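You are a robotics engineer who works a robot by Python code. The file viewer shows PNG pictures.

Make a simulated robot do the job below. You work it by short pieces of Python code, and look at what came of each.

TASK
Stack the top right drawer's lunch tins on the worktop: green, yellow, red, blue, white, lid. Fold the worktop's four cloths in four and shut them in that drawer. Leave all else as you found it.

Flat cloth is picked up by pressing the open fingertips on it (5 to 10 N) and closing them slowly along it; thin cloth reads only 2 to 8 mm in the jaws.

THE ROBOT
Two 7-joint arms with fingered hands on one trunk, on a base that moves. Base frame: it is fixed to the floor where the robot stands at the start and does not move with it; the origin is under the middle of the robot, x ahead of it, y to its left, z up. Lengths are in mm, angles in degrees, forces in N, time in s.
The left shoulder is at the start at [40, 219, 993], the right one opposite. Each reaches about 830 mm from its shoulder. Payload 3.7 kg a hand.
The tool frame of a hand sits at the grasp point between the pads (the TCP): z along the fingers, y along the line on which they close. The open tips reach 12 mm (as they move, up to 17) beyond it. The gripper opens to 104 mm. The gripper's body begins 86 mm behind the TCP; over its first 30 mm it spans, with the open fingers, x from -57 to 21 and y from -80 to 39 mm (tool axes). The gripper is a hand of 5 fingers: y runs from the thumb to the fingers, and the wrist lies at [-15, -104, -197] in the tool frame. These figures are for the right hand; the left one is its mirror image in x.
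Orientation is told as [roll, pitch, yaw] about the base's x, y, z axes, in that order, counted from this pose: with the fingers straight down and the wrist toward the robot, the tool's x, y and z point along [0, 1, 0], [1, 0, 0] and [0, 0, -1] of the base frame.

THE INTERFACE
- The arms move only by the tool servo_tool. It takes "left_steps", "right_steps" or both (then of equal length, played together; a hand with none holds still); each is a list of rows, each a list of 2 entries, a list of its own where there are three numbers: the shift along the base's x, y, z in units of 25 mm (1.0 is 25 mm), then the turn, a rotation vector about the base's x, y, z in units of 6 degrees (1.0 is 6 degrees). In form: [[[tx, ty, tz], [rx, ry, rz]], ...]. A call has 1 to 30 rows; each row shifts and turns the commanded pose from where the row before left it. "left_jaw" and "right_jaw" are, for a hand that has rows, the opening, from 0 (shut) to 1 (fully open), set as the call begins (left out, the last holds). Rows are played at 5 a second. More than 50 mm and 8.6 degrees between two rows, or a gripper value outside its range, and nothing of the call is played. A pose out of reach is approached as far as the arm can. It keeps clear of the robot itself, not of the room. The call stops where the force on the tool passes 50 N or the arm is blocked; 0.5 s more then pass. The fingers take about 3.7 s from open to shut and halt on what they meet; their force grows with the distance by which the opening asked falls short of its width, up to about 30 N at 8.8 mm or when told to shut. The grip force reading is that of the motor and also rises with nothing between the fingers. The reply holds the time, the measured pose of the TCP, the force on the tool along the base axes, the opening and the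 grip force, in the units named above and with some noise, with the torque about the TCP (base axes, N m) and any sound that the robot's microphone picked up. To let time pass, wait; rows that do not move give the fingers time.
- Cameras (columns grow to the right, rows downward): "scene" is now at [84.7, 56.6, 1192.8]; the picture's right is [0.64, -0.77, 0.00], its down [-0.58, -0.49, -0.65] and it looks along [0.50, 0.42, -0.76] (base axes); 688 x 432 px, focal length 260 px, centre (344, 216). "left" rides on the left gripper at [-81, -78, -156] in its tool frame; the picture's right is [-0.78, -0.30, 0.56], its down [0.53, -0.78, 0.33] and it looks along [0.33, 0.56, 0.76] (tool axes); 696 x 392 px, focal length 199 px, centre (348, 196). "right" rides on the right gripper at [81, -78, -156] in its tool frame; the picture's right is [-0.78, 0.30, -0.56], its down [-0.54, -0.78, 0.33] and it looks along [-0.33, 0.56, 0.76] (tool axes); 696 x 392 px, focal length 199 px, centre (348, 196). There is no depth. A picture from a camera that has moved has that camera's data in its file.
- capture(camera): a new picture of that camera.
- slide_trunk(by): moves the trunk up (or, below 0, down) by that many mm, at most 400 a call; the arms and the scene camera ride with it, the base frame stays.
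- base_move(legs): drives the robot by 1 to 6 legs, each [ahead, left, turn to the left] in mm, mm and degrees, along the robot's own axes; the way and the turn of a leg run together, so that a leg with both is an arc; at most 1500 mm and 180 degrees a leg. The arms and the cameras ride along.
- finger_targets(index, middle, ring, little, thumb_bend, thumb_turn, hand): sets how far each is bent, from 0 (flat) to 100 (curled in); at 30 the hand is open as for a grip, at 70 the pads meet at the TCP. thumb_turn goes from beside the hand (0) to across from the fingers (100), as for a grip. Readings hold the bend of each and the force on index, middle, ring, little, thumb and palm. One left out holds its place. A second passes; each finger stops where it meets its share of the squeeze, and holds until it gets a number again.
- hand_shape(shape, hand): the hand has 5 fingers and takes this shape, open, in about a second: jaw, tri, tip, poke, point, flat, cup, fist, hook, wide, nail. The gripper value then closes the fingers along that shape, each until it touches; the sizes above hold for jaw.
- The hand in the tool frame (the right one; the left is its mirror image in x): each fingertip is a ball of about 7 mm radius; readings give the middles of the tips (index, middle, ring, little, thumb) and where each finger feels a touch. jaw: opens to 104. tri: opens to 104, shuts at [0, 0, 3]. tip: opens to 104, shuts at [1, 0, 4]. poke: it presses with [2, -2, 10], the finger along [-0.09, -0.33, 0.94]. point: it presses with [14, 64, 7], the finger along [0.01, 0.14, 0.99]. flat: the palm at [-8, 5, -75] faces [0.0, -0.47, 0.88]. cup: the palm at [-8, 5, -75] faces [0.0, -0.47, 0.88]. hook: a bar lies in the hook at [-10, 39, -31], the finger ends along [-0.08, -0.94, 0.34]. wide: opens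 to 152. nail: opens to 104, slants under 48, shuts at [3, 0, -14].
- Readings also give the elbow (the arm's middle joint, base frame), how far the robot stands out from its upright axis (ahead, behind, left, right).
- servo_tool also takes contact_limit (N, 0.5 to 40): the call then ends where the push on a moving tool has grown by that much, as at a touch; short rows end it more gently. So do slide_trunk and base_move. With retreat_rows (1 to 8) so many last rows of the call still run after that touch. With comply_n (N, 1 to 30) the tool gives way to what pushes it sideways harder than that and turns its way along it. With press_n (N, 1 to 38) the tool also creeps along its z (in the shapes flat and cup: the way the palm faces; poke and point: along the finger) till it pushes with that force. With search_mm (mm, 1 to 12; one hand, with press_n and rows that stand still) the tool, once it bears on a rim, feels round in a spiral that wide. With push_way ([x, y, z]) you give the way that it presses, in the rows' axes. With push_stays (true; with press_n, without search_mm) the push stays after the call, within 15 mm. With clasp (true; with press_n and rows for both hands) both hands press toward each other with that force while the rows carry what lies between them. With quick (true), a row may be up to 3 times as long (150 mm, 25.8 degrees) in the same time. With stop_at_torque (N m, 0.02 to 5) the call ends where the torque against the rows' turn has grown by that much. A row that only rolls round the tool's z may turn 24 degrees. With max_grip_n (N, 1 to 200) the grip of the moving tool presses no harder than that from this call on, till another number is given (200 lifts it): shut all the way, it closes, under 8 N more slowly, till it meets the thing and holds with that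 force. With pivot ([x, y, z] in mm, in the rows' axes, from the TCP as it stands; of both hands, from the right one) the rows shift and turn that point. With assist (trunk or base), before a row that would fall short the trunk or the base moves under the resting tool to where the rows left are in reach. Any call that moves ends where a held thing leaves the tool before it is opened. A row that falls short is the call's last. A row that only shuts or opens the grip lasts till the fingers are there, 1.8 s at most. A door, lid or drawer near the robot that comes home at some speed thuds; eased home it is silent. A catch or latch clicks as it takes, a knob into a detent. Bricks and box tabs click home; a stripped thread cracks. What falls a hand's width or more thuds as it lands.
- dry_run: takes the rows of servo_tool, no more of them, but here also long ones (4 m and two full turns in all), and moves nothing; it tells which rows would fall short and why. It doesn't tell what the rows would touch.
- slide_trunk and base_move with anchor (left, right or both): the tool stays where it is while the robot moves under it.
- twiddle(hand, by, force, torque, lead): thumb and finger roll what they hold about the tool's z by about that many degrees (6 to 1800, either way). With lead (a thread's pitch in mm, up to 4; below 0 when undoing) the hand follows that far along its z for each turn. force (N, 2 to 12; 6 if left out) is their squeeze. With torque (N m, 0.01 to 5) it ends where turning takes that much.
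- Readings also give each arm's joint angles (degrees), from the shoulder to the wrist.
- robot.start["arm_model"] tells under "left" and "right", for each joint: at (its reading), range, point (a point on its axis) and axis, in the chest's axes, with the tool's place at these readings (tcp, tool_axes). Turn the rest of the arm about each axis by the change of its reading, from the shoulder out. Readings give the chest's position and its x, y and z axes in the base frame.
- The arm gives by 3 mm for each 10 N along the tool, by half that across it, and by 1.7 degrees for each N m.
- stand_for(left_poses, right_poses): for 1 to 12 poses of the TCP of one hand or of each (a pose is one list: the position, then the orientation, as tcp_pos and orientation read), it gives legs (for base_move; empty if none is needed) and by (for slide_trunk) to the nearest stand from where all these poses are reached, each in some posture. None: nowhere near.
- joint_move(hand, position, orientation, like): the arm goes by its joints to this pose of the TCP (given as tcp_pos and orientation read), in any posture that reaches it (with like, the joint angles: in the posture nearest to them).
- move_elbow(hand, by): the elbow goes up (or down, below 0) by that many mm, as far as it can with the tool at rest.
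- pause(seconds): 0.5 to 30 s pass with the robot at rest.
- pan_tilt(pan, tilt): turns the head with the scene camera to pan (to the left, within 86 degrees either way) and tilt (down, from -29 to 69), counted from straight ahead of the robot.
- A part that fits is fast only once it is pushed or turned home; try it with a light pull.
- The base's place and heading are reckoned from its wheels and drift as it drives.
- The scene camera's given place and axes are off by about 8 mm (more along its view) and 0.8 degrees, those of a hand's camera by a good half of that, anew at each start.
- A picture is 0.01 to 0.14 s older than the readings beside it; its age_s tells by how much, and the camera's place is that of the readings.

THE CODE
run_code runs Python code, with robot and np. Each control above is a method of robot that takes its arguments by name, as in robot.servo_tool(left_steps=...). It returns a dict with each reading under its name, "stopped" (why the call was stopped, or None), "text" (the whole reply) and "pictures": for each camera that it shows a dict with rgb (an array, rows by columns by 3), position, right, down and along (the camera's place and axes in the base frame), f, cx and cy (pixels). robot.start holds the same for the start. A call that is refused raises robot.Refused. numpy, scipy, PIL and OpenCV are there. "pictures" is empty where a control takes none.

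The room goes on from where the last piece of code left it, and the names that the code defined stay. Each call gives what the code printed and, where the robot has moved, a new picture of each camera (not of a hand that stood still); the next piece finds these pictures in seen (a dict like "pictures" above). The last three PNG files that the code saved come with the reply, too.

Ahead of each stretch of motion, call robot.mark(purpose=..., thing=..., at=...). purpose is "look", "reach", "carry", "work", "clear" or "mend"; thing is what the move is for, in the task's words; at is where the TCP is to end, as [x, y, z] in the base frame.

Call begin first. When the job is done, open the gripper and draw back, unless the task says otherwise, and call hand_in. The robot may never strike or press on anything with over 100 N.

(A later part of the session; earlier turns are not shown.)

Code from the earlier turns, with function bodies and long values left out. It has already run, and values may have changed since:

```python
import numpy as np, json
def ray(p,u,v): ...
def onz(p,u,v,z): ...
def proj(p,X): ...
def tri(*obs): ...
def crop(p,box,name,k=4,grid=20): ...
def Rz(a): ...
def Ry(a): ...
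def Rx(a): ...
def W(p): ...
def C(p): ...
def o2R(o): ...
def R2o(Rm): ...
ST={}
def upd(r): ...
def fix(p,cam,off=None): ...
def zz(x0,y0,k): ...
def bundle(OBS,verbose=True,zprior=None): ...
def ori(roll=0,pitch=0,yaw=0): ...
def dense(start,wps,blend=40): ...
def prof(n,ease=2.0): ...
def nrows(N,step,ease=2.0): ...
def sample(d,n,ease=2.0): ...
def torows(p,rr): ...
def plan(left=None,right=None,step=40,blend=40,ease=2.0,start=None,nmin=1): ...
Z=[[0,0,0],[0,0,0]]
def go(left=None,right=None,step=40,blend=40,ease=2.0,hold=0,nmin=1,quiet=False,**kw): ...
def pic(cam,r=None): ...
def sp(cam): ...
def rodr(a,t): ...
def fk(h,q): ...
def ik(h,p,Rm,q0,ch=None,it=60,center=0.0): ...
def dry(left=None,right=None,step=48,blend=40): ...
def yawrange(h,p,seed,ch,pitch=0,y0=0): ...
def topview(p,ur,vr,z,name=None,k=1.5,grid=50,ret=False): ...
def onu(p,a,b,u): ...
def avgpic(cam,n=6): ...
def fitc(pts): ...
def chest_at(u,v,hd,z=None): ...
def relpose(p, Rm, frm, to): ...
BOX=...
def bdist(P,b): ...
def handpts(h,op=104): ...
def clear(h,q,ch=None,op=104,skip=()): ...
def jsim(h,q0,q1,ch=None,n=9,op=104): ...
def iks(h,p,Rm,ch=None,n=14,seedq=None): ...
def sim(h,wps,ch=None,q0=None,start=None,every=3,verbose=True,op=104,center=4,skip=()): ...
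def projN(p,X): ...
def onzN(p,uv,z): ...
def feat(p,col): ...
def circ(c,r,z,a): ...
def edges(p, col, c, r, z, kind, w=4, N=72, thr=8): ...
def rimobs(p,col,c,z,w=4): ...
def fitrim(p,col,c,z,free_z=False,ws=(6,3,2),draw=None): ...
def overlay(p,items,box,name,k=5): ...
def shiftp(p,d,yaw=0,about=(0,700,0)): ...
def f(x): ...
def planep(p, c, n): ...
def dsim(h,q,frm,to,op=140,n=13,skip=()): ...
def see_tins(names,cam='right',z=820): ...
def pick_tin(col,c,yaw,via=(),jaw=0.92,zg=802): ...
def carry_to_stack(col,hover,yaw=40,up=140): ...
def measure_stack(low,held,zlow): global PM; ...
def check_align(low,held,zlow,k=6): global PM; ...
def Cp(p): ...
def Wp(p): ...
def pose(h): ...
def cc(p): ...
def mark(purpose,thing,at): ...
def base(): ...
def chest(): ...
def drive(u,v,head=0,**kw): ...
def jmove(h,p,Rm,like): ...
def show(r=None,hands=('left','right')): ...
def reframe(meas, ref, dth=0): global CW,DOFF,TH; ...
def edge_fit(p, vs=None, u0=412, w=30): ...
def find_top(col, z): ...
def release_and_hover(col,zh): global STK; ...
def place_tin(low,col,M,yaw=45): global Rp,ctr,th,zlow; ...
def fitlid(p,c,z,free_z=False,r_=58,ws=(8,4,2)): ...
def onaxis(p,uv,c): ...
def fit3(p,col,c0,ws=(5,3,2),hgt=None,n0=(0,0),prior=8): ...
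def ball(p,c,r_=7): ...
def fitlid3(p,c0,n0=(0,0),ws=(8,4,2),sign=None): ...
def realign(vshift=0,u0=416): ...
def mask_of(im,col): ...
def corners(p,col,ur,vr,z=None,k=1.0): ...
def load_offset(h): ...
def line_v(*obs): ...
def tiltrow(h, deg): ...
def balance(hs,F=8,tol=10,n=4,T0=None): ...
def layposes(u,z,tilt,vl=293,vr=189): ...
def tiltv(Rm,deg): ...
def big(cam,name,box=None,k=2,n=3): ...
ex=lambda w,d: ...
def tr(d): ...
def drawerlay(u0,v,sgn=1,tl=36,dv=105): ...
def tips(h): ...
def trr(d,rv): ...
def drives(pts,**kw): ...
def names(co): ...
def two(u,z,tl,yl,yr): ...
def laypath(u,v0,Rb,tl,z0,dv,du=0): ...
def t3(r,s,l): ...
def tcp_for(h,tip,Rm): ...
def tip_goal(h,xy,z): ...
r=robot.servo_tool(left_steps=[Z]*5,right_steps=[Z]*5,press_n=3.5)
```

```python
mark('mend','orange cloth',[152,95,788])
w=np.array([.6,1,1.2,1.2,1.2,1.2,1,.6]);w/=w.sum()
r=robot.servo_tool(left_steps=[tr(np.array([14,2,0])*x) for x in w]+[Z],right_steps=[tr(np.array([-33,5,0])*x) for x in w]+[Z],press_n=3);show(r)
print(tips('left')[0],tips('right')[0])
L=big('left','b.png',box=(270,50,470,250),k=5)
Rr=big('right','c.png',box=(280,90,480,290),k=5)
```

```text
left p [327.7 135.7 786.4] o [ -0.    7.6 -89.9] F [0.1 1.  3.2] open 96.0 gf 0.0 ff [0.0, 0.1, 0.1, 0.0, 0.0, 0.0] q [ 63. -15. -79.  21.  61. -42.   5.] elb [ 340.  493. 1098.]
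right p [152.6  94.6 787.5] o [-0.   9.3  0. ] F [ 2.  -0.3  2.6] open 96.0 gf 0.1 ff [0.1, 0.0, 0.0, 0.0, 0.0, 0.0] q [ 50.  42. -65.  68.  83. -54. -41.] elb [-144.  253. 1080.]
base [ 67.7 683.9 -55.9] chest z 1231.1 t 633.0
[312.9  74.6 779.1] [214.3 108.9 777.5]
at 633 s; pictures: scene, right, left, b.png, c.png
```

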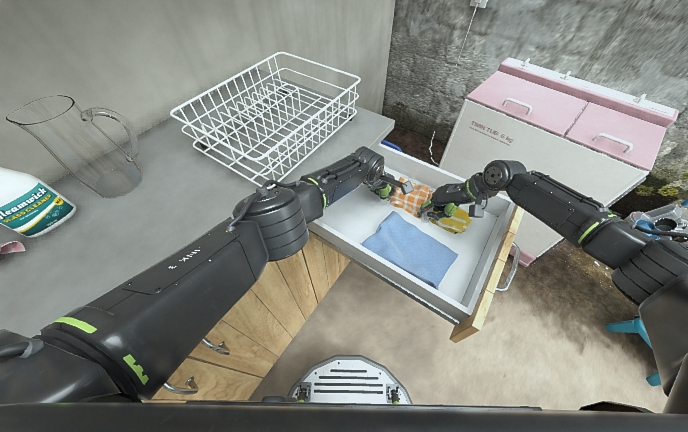

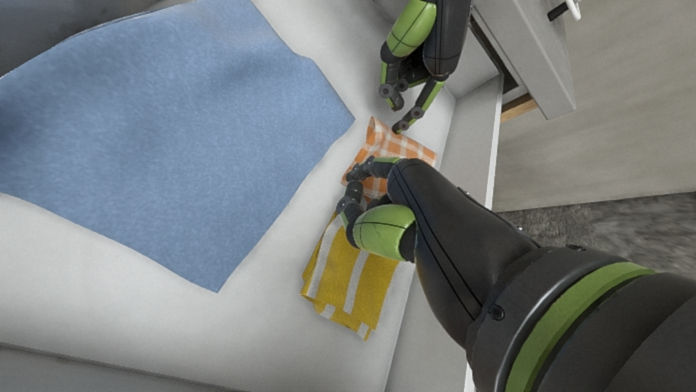

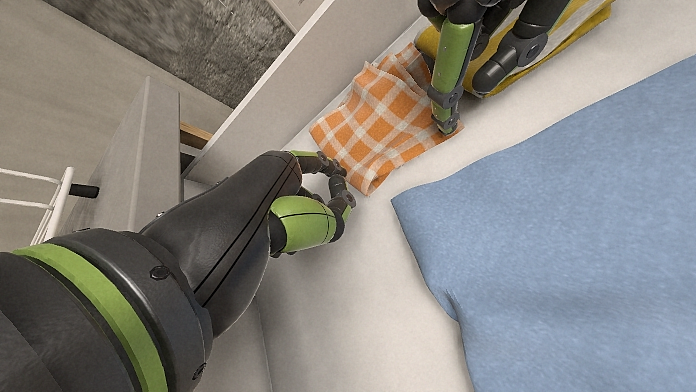

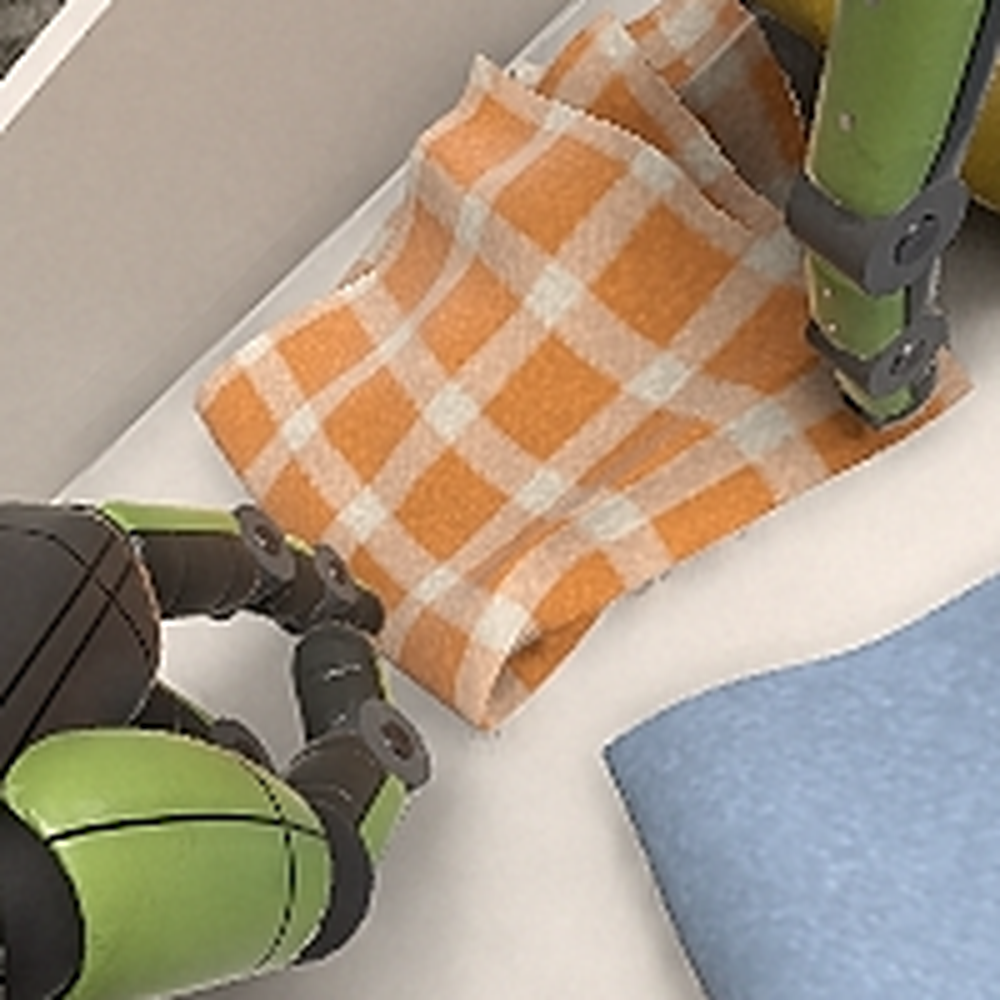

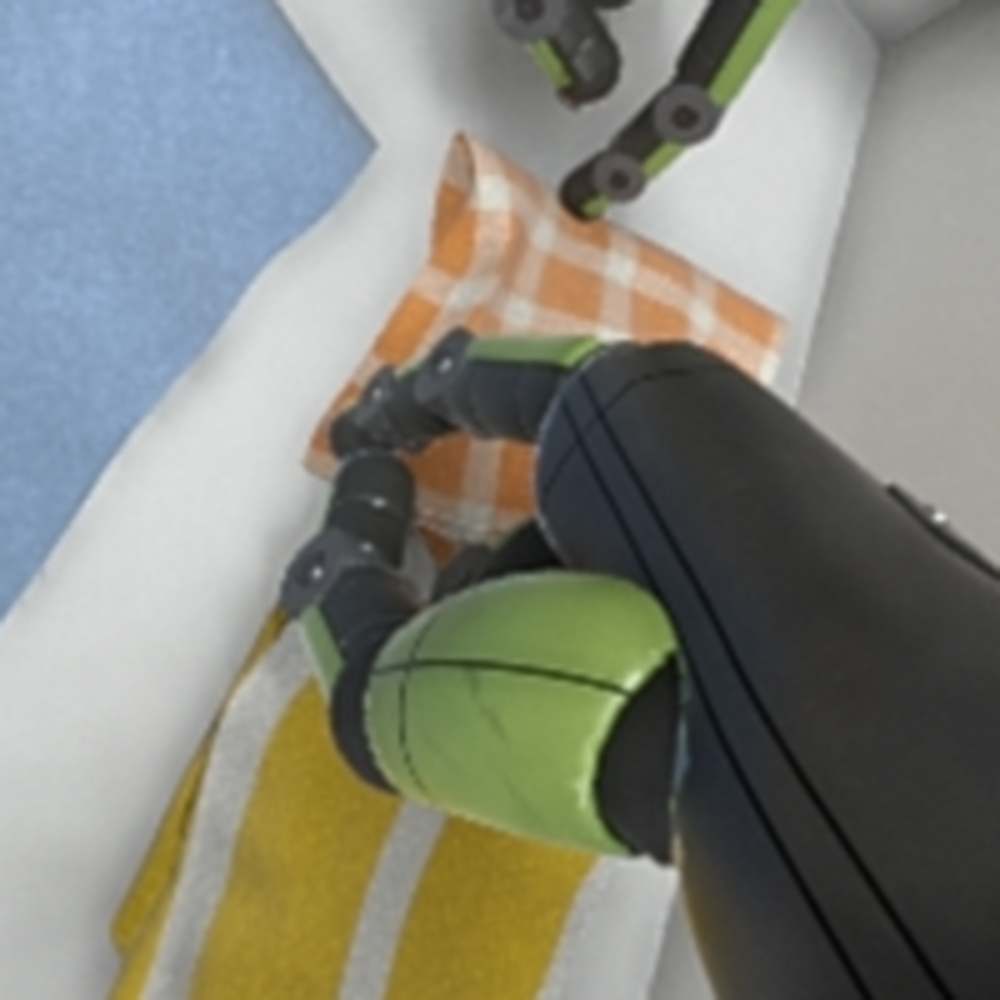

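```python
L=big('left','b.png',box=(290,20,490,220),k=5)
S=big('scene','a.png',box=(370,165,480,245),k=9,n=6)
topview(L,(150,380),(-40,170),775,'c.png',k=4,grid=25)
for nm,px in {'top corner':(270+480/5,50+55/5),'2nd':(270+610/5,50+15/5),'fold2 free end':(270+195/5,50+405/5),'O':(270+485/5,50+730/5),'F':(270+972/5,50+388/5)}.items():
    o,d=ray(L,*px)
    print(nm,[(o+d*(z-o[2])/d[2]).round() for z in(773,785,800)])
```

```text
top corner [array([226., -42., 773.]), array([228., -26., 785.]), array([229.,  -6., 800.])]
2nd [array([200., -21., 773.]), array([203.,  -7., 785.]), array([207.,  11., 800.])]
fold2 free end [array([334., -17., 773.]), array([328.,  -3., 785.]), array([321.,  15., 800.])]
O [array([301., 111., 773.]), array([297., 117., 785.]), array([293., 123., 800.])]
F [array([198., 107., 773.]), array([201., 113., 785.]), array([205., 120., 800.])]
at 633 s; pictures: b.png, a.png, c.png
```

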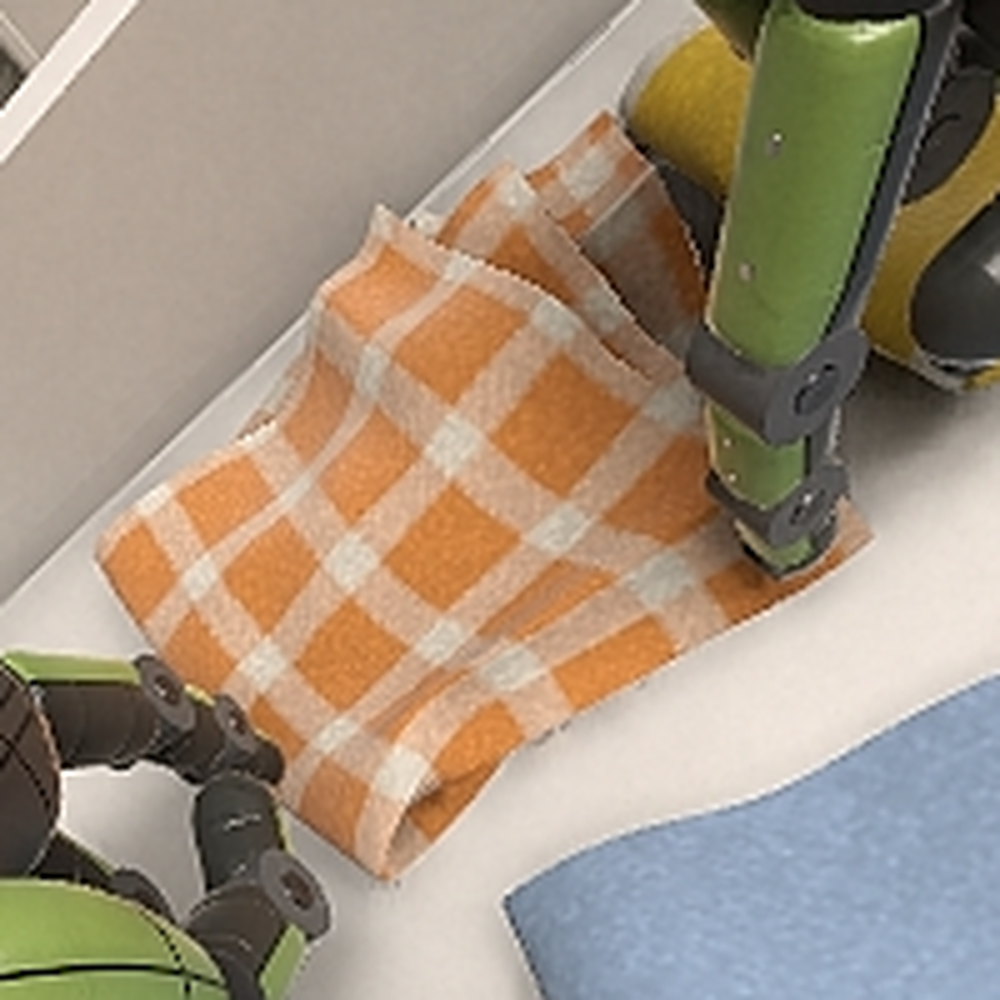

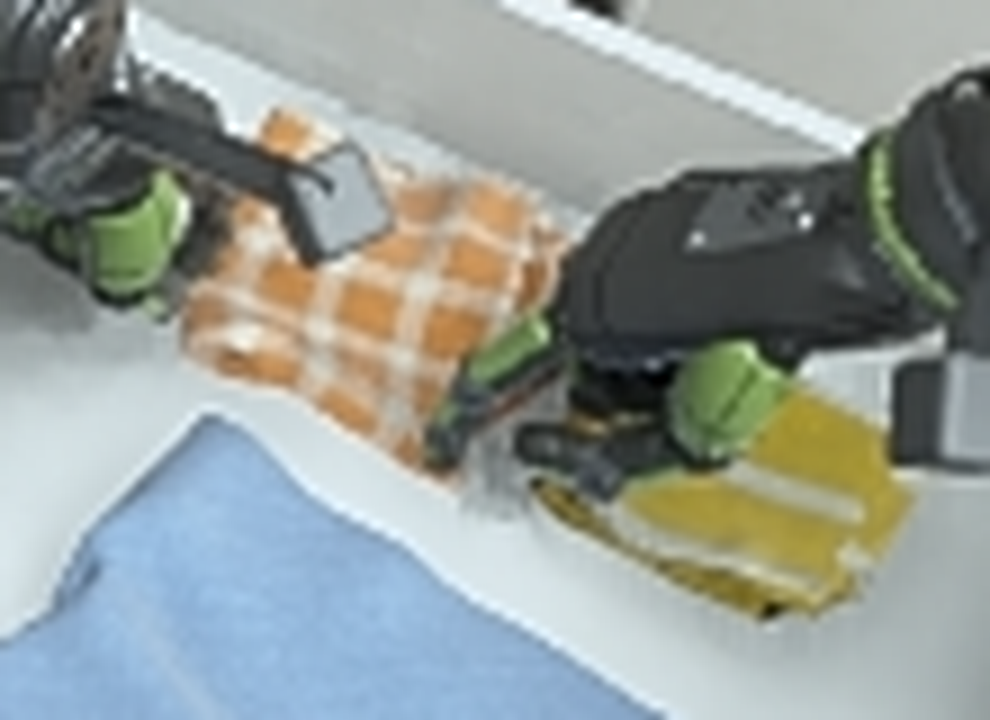

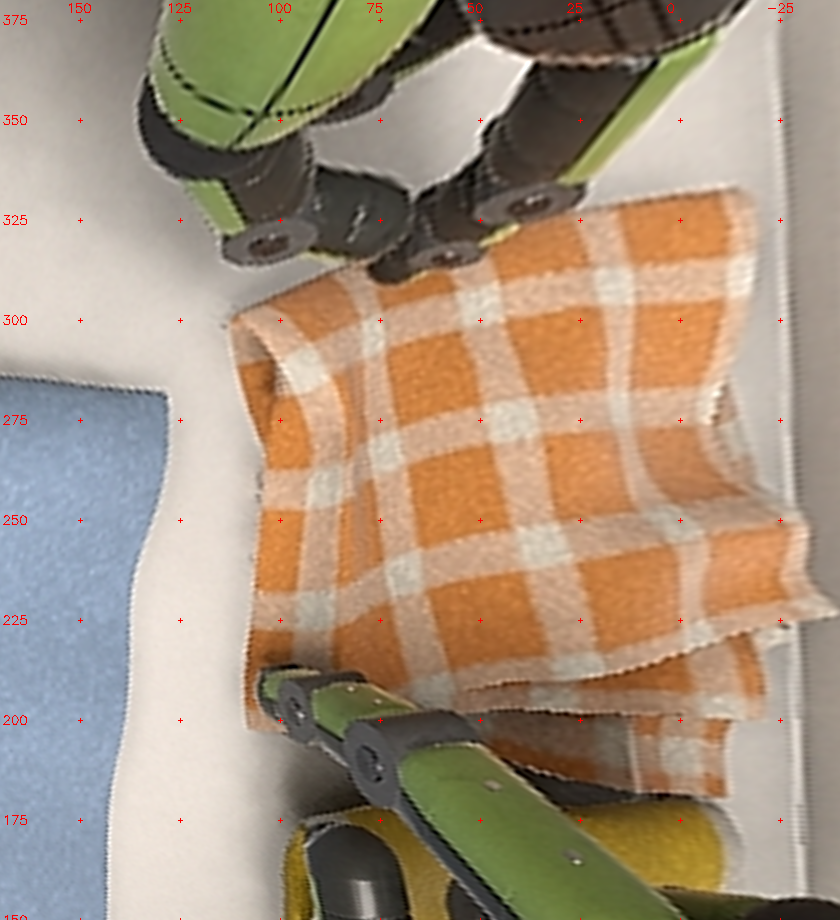

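```python
print(BOX)
pl,Rl=pose('left');pr,Rq=pose('right')
B0=base()
Pk=relpose([440,1020,1080],ori(0,0,-70),(86,891,0),B0);print(Pk[0],R2o(Pk[1]))
wl=[(pl+[0,4,45],Rl),([335,190,930],ori(0,5,-95)),([365,330,1060],ori(0,0,-112)),Pk]
print(sim('left',wl,op=96))
Rs=ori(0,12,-75)
hov=tcp_for('right',[280,4,825],Rs);print(hov)
wr=[(pr+[0,0,45],Rq),(pr+[15,0,75],ori(0,10,-10)),(hov+[-25,15,25],ori(0,12,-55)),(hov,Rs)]
print(sim('right',wr+[(tcp_for('right',[280,4,781],Rs),Rs),(tcp_for('right',[215,4,781],Rs),Rs)],op=96))
```

```text
{'counter': ([413, -90, 882], [1030, 1565, 914]), 'cab': ([450, -80, 0], [1030, 1565, 735]), 'wallL': ([-2000, 1562, 0], [1100, 1700, 2500]), 'wallB': ([1020, -1000, 0], [1200, 1700, 2500]), 'rack': ([515, -45, 914], [835, 372, 1043]), 'jug': ([825, 450, 914], [940, 612, 1130]), 'bottle': ([865, 655, 914], [930, 790, 1190]), 'kettle': ([690, 1265, 914], [890, 1480, 1150]), 'upper': ([688, -90, 1372], [1030, 1565, 2200]), 'dfront': ([-12, -55, 735], [22, 370, 878]), 'dhandle': ([-58, 70, 797], [-10, 240, 813]), 'dleft': ([0, 331, 740], [460, 346, 862]), 'dright': ([0, -18, 740], [460, -4, 862]), 'dfloor': ([0, -22, 740], [450, 345, 772]), 'washer': ([-450, -1100, 0], [380, -520, 900]), 'hnd': ([408, 650, 300], [455, 1500, 840]), 'stack': ([460, 1342, 914], [580, 1462, 1166]), 'rail': ([-1000, 1480, 1100], [-50, 1562, 1300]), 'dback': ([489, -10, 740], [500, 357, 862])}
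[ 373.   463.1 1080. ] [   0.     0.  -125.9]
0 [328. 136. 786.] q [ 63. -15. -79.  20.  61. -42.   4.] err 0 0 elb [ 339.  489. 1097.] (-5, 'dfloor', 'tip')
3 [330. 158. 867.] q [ 67.   1. -80.  56.  56. -55.  21.] err 0 0 elb [ 427.  518. 1113.] (28, 'counter', 'fing')
6 [338. 202. 939.] q [ 71.  14. -78.  79.  58. -63.  25.] err 0 0 elb [ 485.  554. 1134.] (47, 'counter', 'tip')
9 [351. 262. 997.] q [ 74.  26. -74.  97.  64. -67.  21.] err 0 0 elb [ 532.  604. 1155.] (86, 'counter', 'tip')
12 [ 363.  326. 1051.] q [ 76.  38. -69. 111.  75. -69.  15.] err 0 0 elb [ 564.  659. 1177.] (124, 'rack', 'tip')
15 [ 370.  407. 1072.] q [ 76.  52. -65. 123.  86. -69.   6.] err 0 0 elb [ 584.  730. 1189.] (135, 'rack', 'tip')
17 [ 373.  463. 1080.] q [ 75.  61. -62. 131.  95. -69.  -2.] err 0 0 elb [ 587.  784. 1198.] (136, 'upper', 'upper')
(0, (27, 'counter', 'fing', 2), array([ 74.7,  61.5, -61.9, 130.7,  95.2, -68.5,  -2.1]))
[250.7  59.4 845.2]
0 [153.  95. 788.] q [ 50.  42. -65.  68.  83. -54. -41.] err 0 0 elb [-145.  249. 1077.] (-5, 'dfloor', 'tip')
3 [164.  94. 854.] q [ 55.  45. -65.  78.  77. -59. -23.] err 0 0 elb [-156.  239. 1102.] (35, 'dright', 'fing')
6 [186.  88. 865.] q [ 57.  43. -66.  79.  66. -60.   1.] err 0 0 elb [-141.  235. 1104.] (22, 'dright', 'fing')
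9 [207.  81. 868.] q [ 59.  39. -66.  78.  57. -64.  22.] err 0 0 elb [-117.  233. 1101.] (13, 'dright', 'tip')
12 [228.  73. 866.] q [ 60.  33. -67.  74.  49. -69.  40.] err 0 0 elb [ -87.  233. 1098.] (5, 'dright', 'tip')
15 [247.  62. 843.] q [ 60.  26. -67.  64.  42. -70.  54.] err 0 0 elb [ -50.  241. 1090.] (-10, 'dright', 'fing')
18 [216.  59. 801.] q [ 55.  29. -68.  64.  40. -66.  57.] err 0 0 elb [ -70.  247. 1073.] (-16, 'dright', 'fing')
19 [186.  59. 801.] q [ 53.  34. -67.  70.  40. -66.  58.] err 0 0 elb [-101.  246. 1074.] (-16, 'dright', 'fing')
(0, (-17, 'dright', 'fing', 16), array([ 53.5,  34.1, -67.2,  70. ,  40.5, -65.8,  57.6]))
at 633 s; pictures: none, as the robot has not moved
```

```python
print(np.array(ST['right_fingertips']))
Rs=ori(0,8,-70)
t0=np.array(ST['right_fingertips'])[0]
tcpf=lambda tip,Rm:np.array(tip,float)-Rm@t0
hov=tcpf([283,8,822],Rs);print(hov)
wr=[(pr+[0,0,40],Rq),(pr+[15,5,68],ori(0,10,-10)),(hov+[-25,20,22],ori(0,9,-52)),(hov,Rs)]
wl=[(pl+[0,4,45],Rl),([335,200,930],ori(0,5,-95)),([365,330,1060],ori(0,0,-112)),Pk]
# distance between the hands along the way
rows=plan(wl,wr,30,40,2.0);print(len(rows['left_steps']))
a=pl.copy();b=pr.copy()
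for x,y in zip(rows['left_steps'],rows['right_steps']):
    a=a+C(x[0])*25;b=b+C(y[0])*25;print(a.round(),b.round())
```

```text
[[ 14.3  62.5  -0.1]
 [ -9.5  -6.  -57.4]
 [-25.2 -10.2 -61.6]
 [-36.7  -9.9 -67.3]
 [ 17.   30.6 -26.5]]
[248.4  61.3 830.6]
18
[328. 137. 798.] [153.  95. 798.]
[328. 142. 823.] [154.  95. 818.]
[329. 152. 849.] [159.  97. 836.]
[331. 166. 874.] [165.  98. 847.]
[333. 181. 899.] [171.  98. 853.]
[335. 197. 923.] [177.  96. 855.]
[339. 215. 945.] [184.  94. 855.]
[343. 235. 965.] [190.  92. 854.]
[348. 256. 986.] [196.  90. 854.]
[ 353.  276. 1006.] [202.  88. 854.]
[ 357.  296. 1026.] [208.  86. 853.]
[ 362.  317. 1045.] [215.  84. 853.]
[ 365.  341. 1058.] [221.  81. 852.]
[ 367.  368. 1066.] [227.  78. 848.]
[ 369.  397. 1070.] [234.  73. 844.]
[ 371.  426. 1074.] [240.  68. 838.]
[ 372.  452. 1078.] [246.  63. 833.]
[ 373.  463. 1080.] [248.  61. 831.]
at 633 s; pictures: none, as the robot has not moved
```

```python
mark('mend','orange cloth',hov)
r=go(wl,wr,step=30)
print(tips('right')[0])
R1=big('right','b.png',box=(250,60,500,300),k=4)
S1=big('scene','a.png',box=(370,165,480,245),k=9,n=6)
topview(R1,(150,380),(-50,170),775,'c.png',k=4,grid=25)
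```

```text
left p [ 373.3  464.2 1078.6] o [   0.     0.2 -126.1] F [ 0.3 -0.6  0. ] open 0.0 gf 0.2 ff [0.1, 0.0, 0.1, 0.0, 0.0, 0.0] q [ 77.  61. -64. 131.  95. -68.  -2.] elb [ 589.  786. 1202.]
right p [246.9  61.2 829.2] o [  0.1   8.6 -70. ] F [ 0.8  0.3 -0.3] open 0.0 gf 0.0 ff [0.1, 0.0, 0.0, 0.0, 0.0, 0.0] q [ 56.  27. -66.  67.  37. -67.  54.] elb [ -60.  250. 1077.]
base [ 67.7 683.9 -55.9] chest z 1230.1 t 637.8
[280.7   7.1 819.9]
at 638 s; pictures: scene, right, left, b.png, a.png, c.png
```

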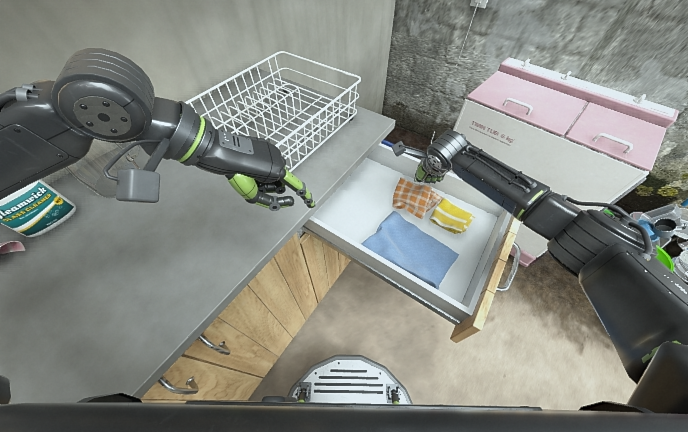

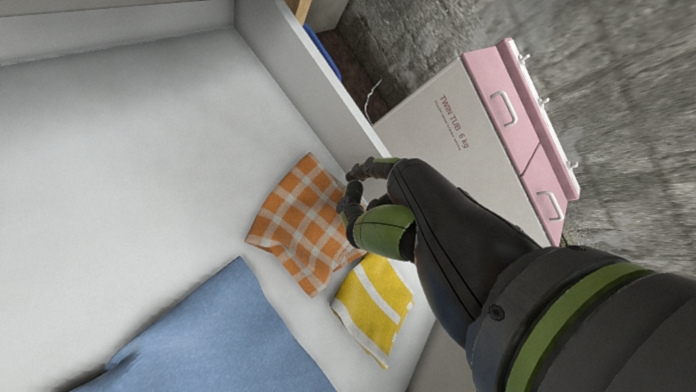

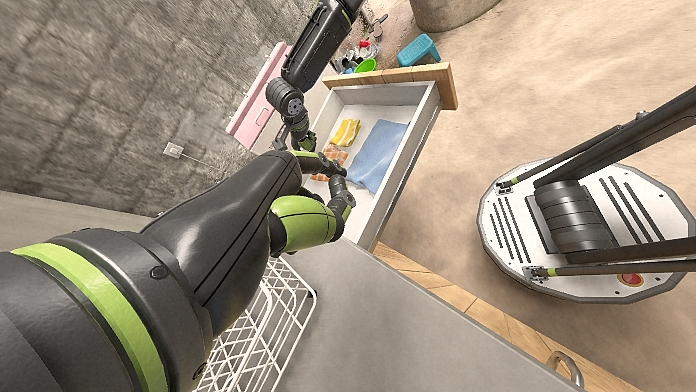

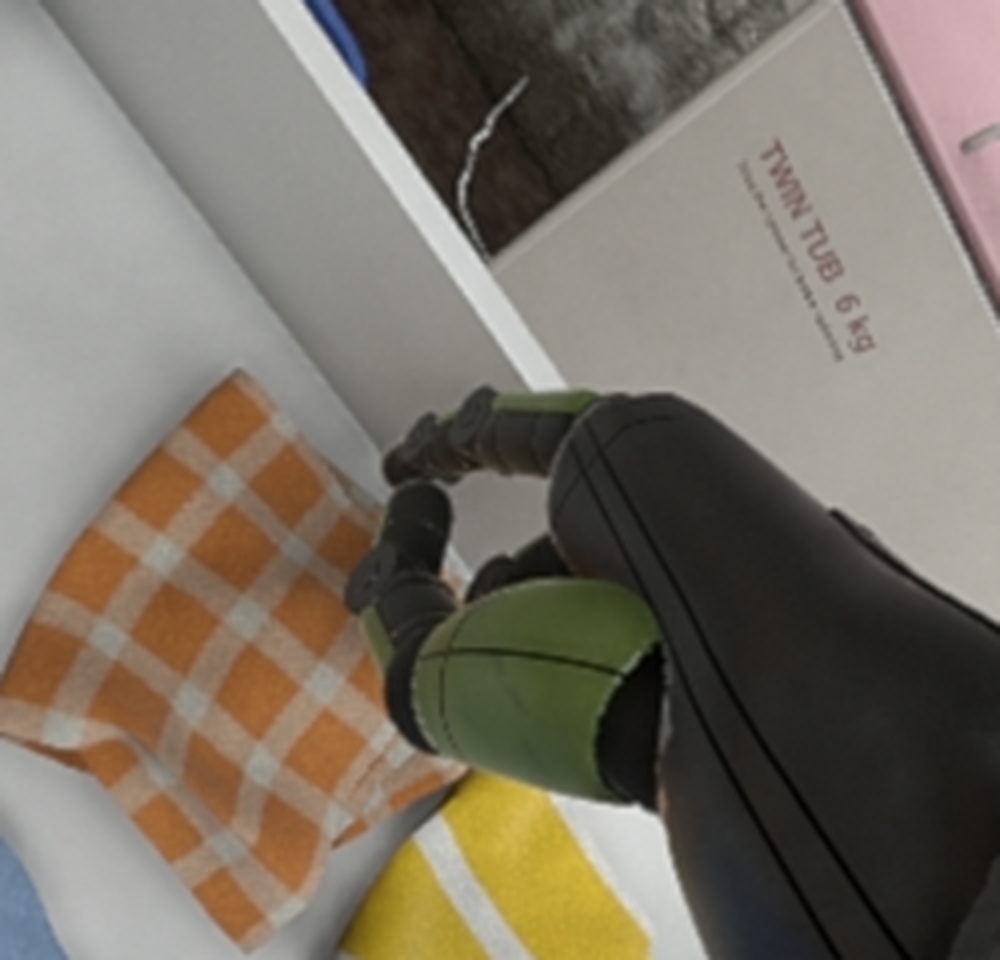

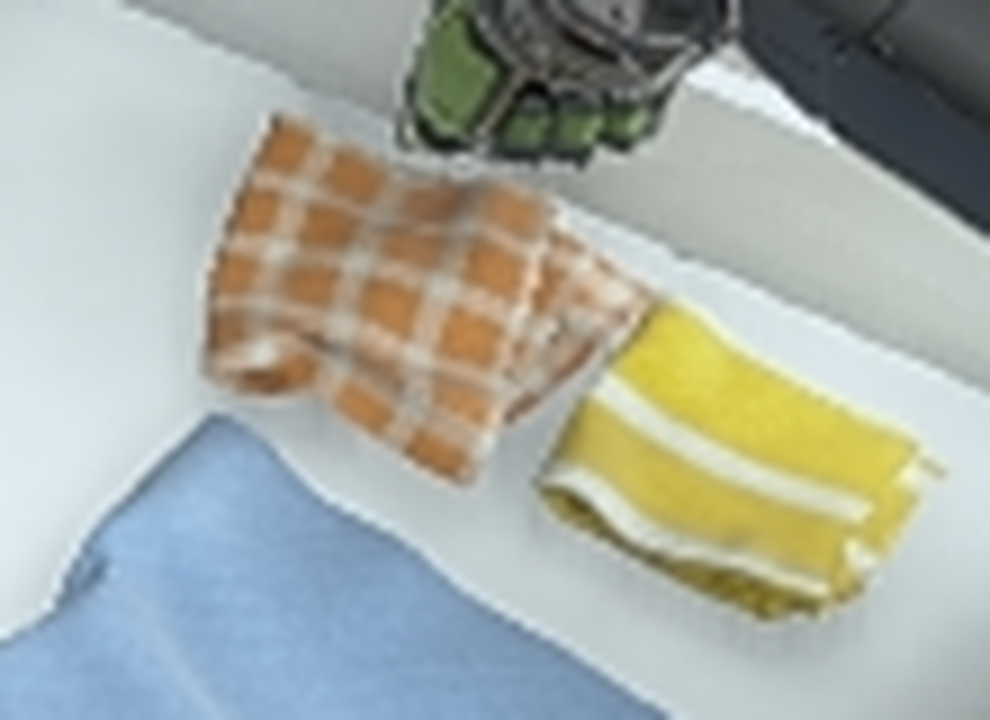

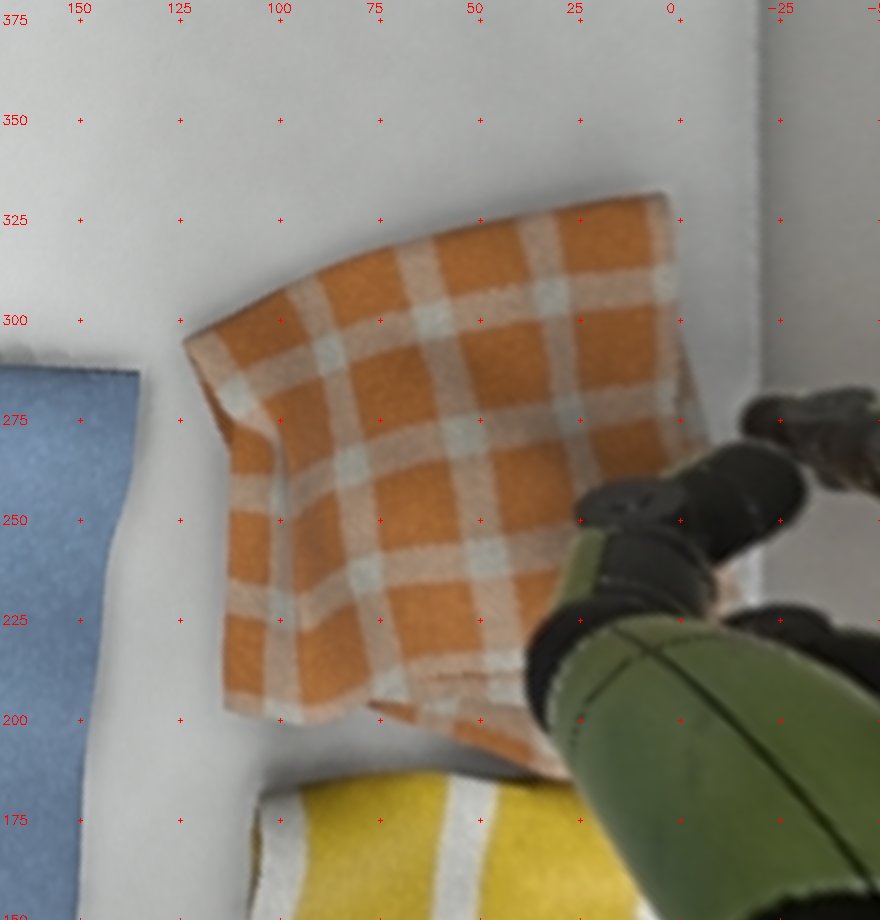

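```python
mark('mend','orange cloth',tcpf([205,16,812],Rs))
r=go(right=[(tcpf([288,15,795],Rs),Rs),(tcpf([282,15,783],Rs),Rs),(tcpf([268,15,782],Rs),Rs),(tcpf([236,16,782],Rs),Rs)],step=8,blend=6,contact_limit=4)
print(tips('right')[0])
R1=big('right','b.png',box=(230,100,430,300),k=5)
S1=big('scene','a.png',box=(370,165,480,245),k=9,n=6)
topview(R1,(150,380),(-50,170),775,'c.png',k=4,grid=25)
```

```text
right p [201.3  69.3 790.8] o [ -0.2   8.  -70. ] F [ 0.7  0.1 -0.5] open 0.0 gf 0.0 ff [0.1, 0.0, 0.0, 0.0, 0.0, 0.1] q [ 51.  33. -67.  72.  35. -62.  57.] elb [-101.  258. 1064.]
base [ 67.7 683.9 -55.9] chest z 1231.6 t 641.7
[235.2  15.1 782.1]
at 642 s; pictures: scene, right, b.png, a.png, c.png
```

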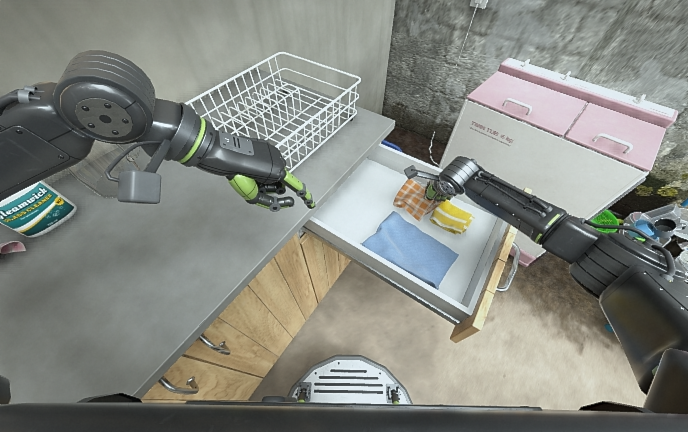

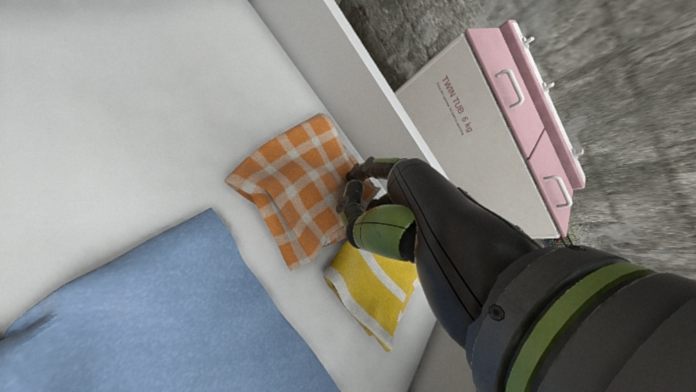

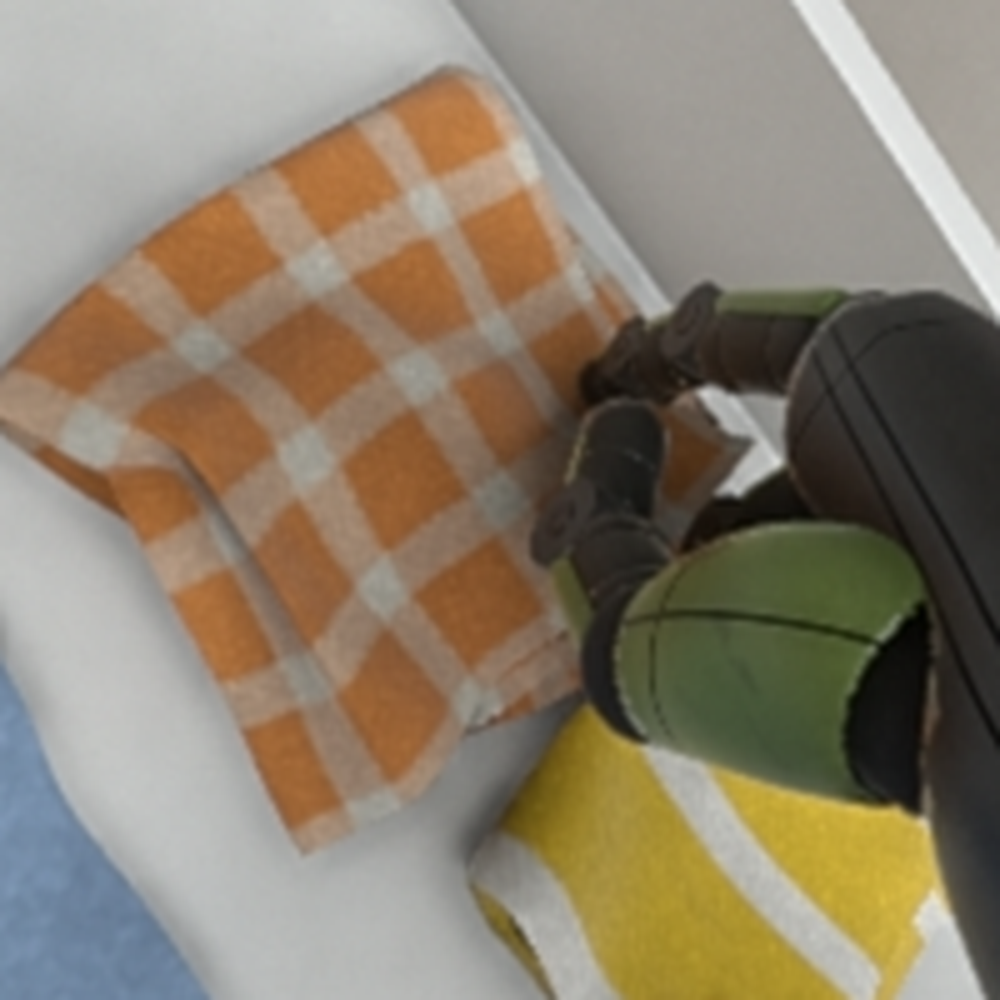

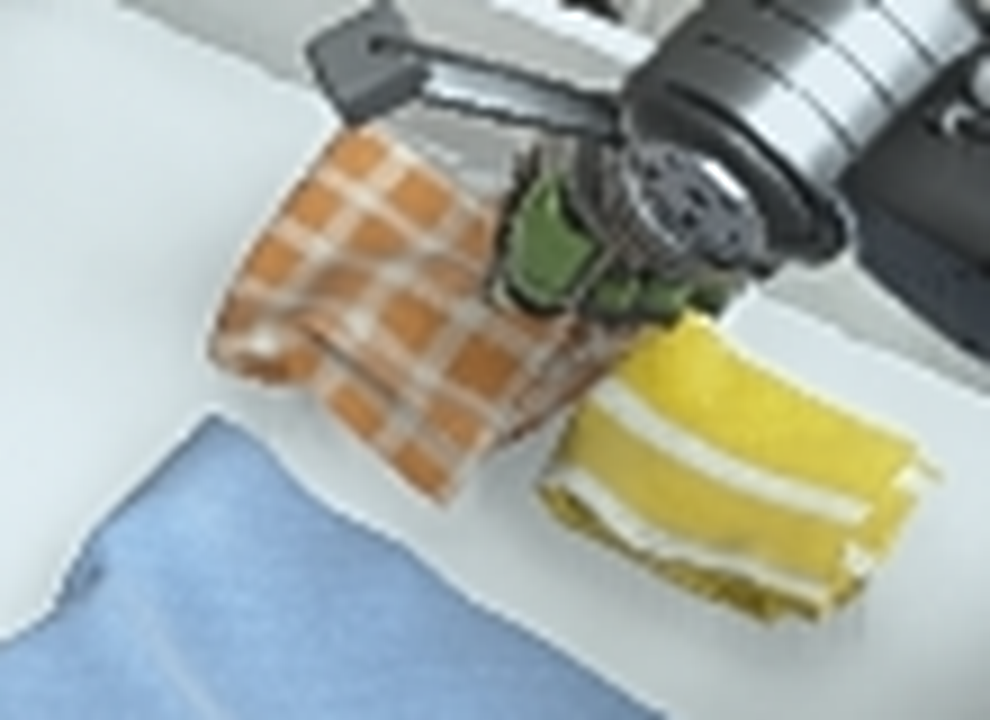

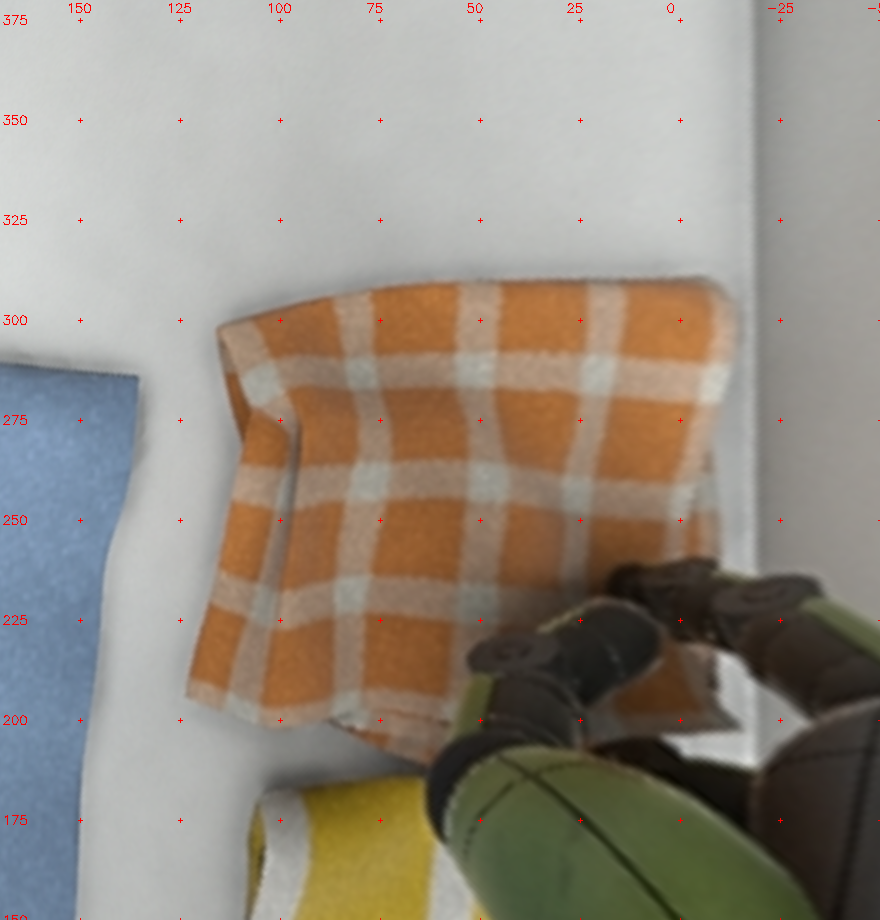

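```python
pr,Rq=pose('right')
mark('clear','orange cloth',[225,95,880])
r=go(right=[(pr+[-3,0,30],Rq),([225,95,880],ori(0,8,-70))],step=25,blend=20)
R1=big('right','b.png',box=(250,120,450,320),k=5)
S1=big('scene','a.png',box=(370,165,480,245),k=9,n=6)
topview(R1,(130,360),(-50,170),775,'c.png',k=4,grid=25)
```

```text
right p [224.8  95.1 880.1] o [  0.2   8.1 -70. ] F [ 0.8  0.3 -0.5] open 0.0 gf 0.1 ff [0.1, 0.1, 0.0, 0.0, 0.0, 0.1] q [ 57.  35. -65.  85.  38. -77.  60.] elb [-100.  242. 1091.]
base [ 67.7 683.9 -55.9] chest z 1230.2 t 643.4
at 643 s; pictures: scene, right, b.png, a.png, c.png
```

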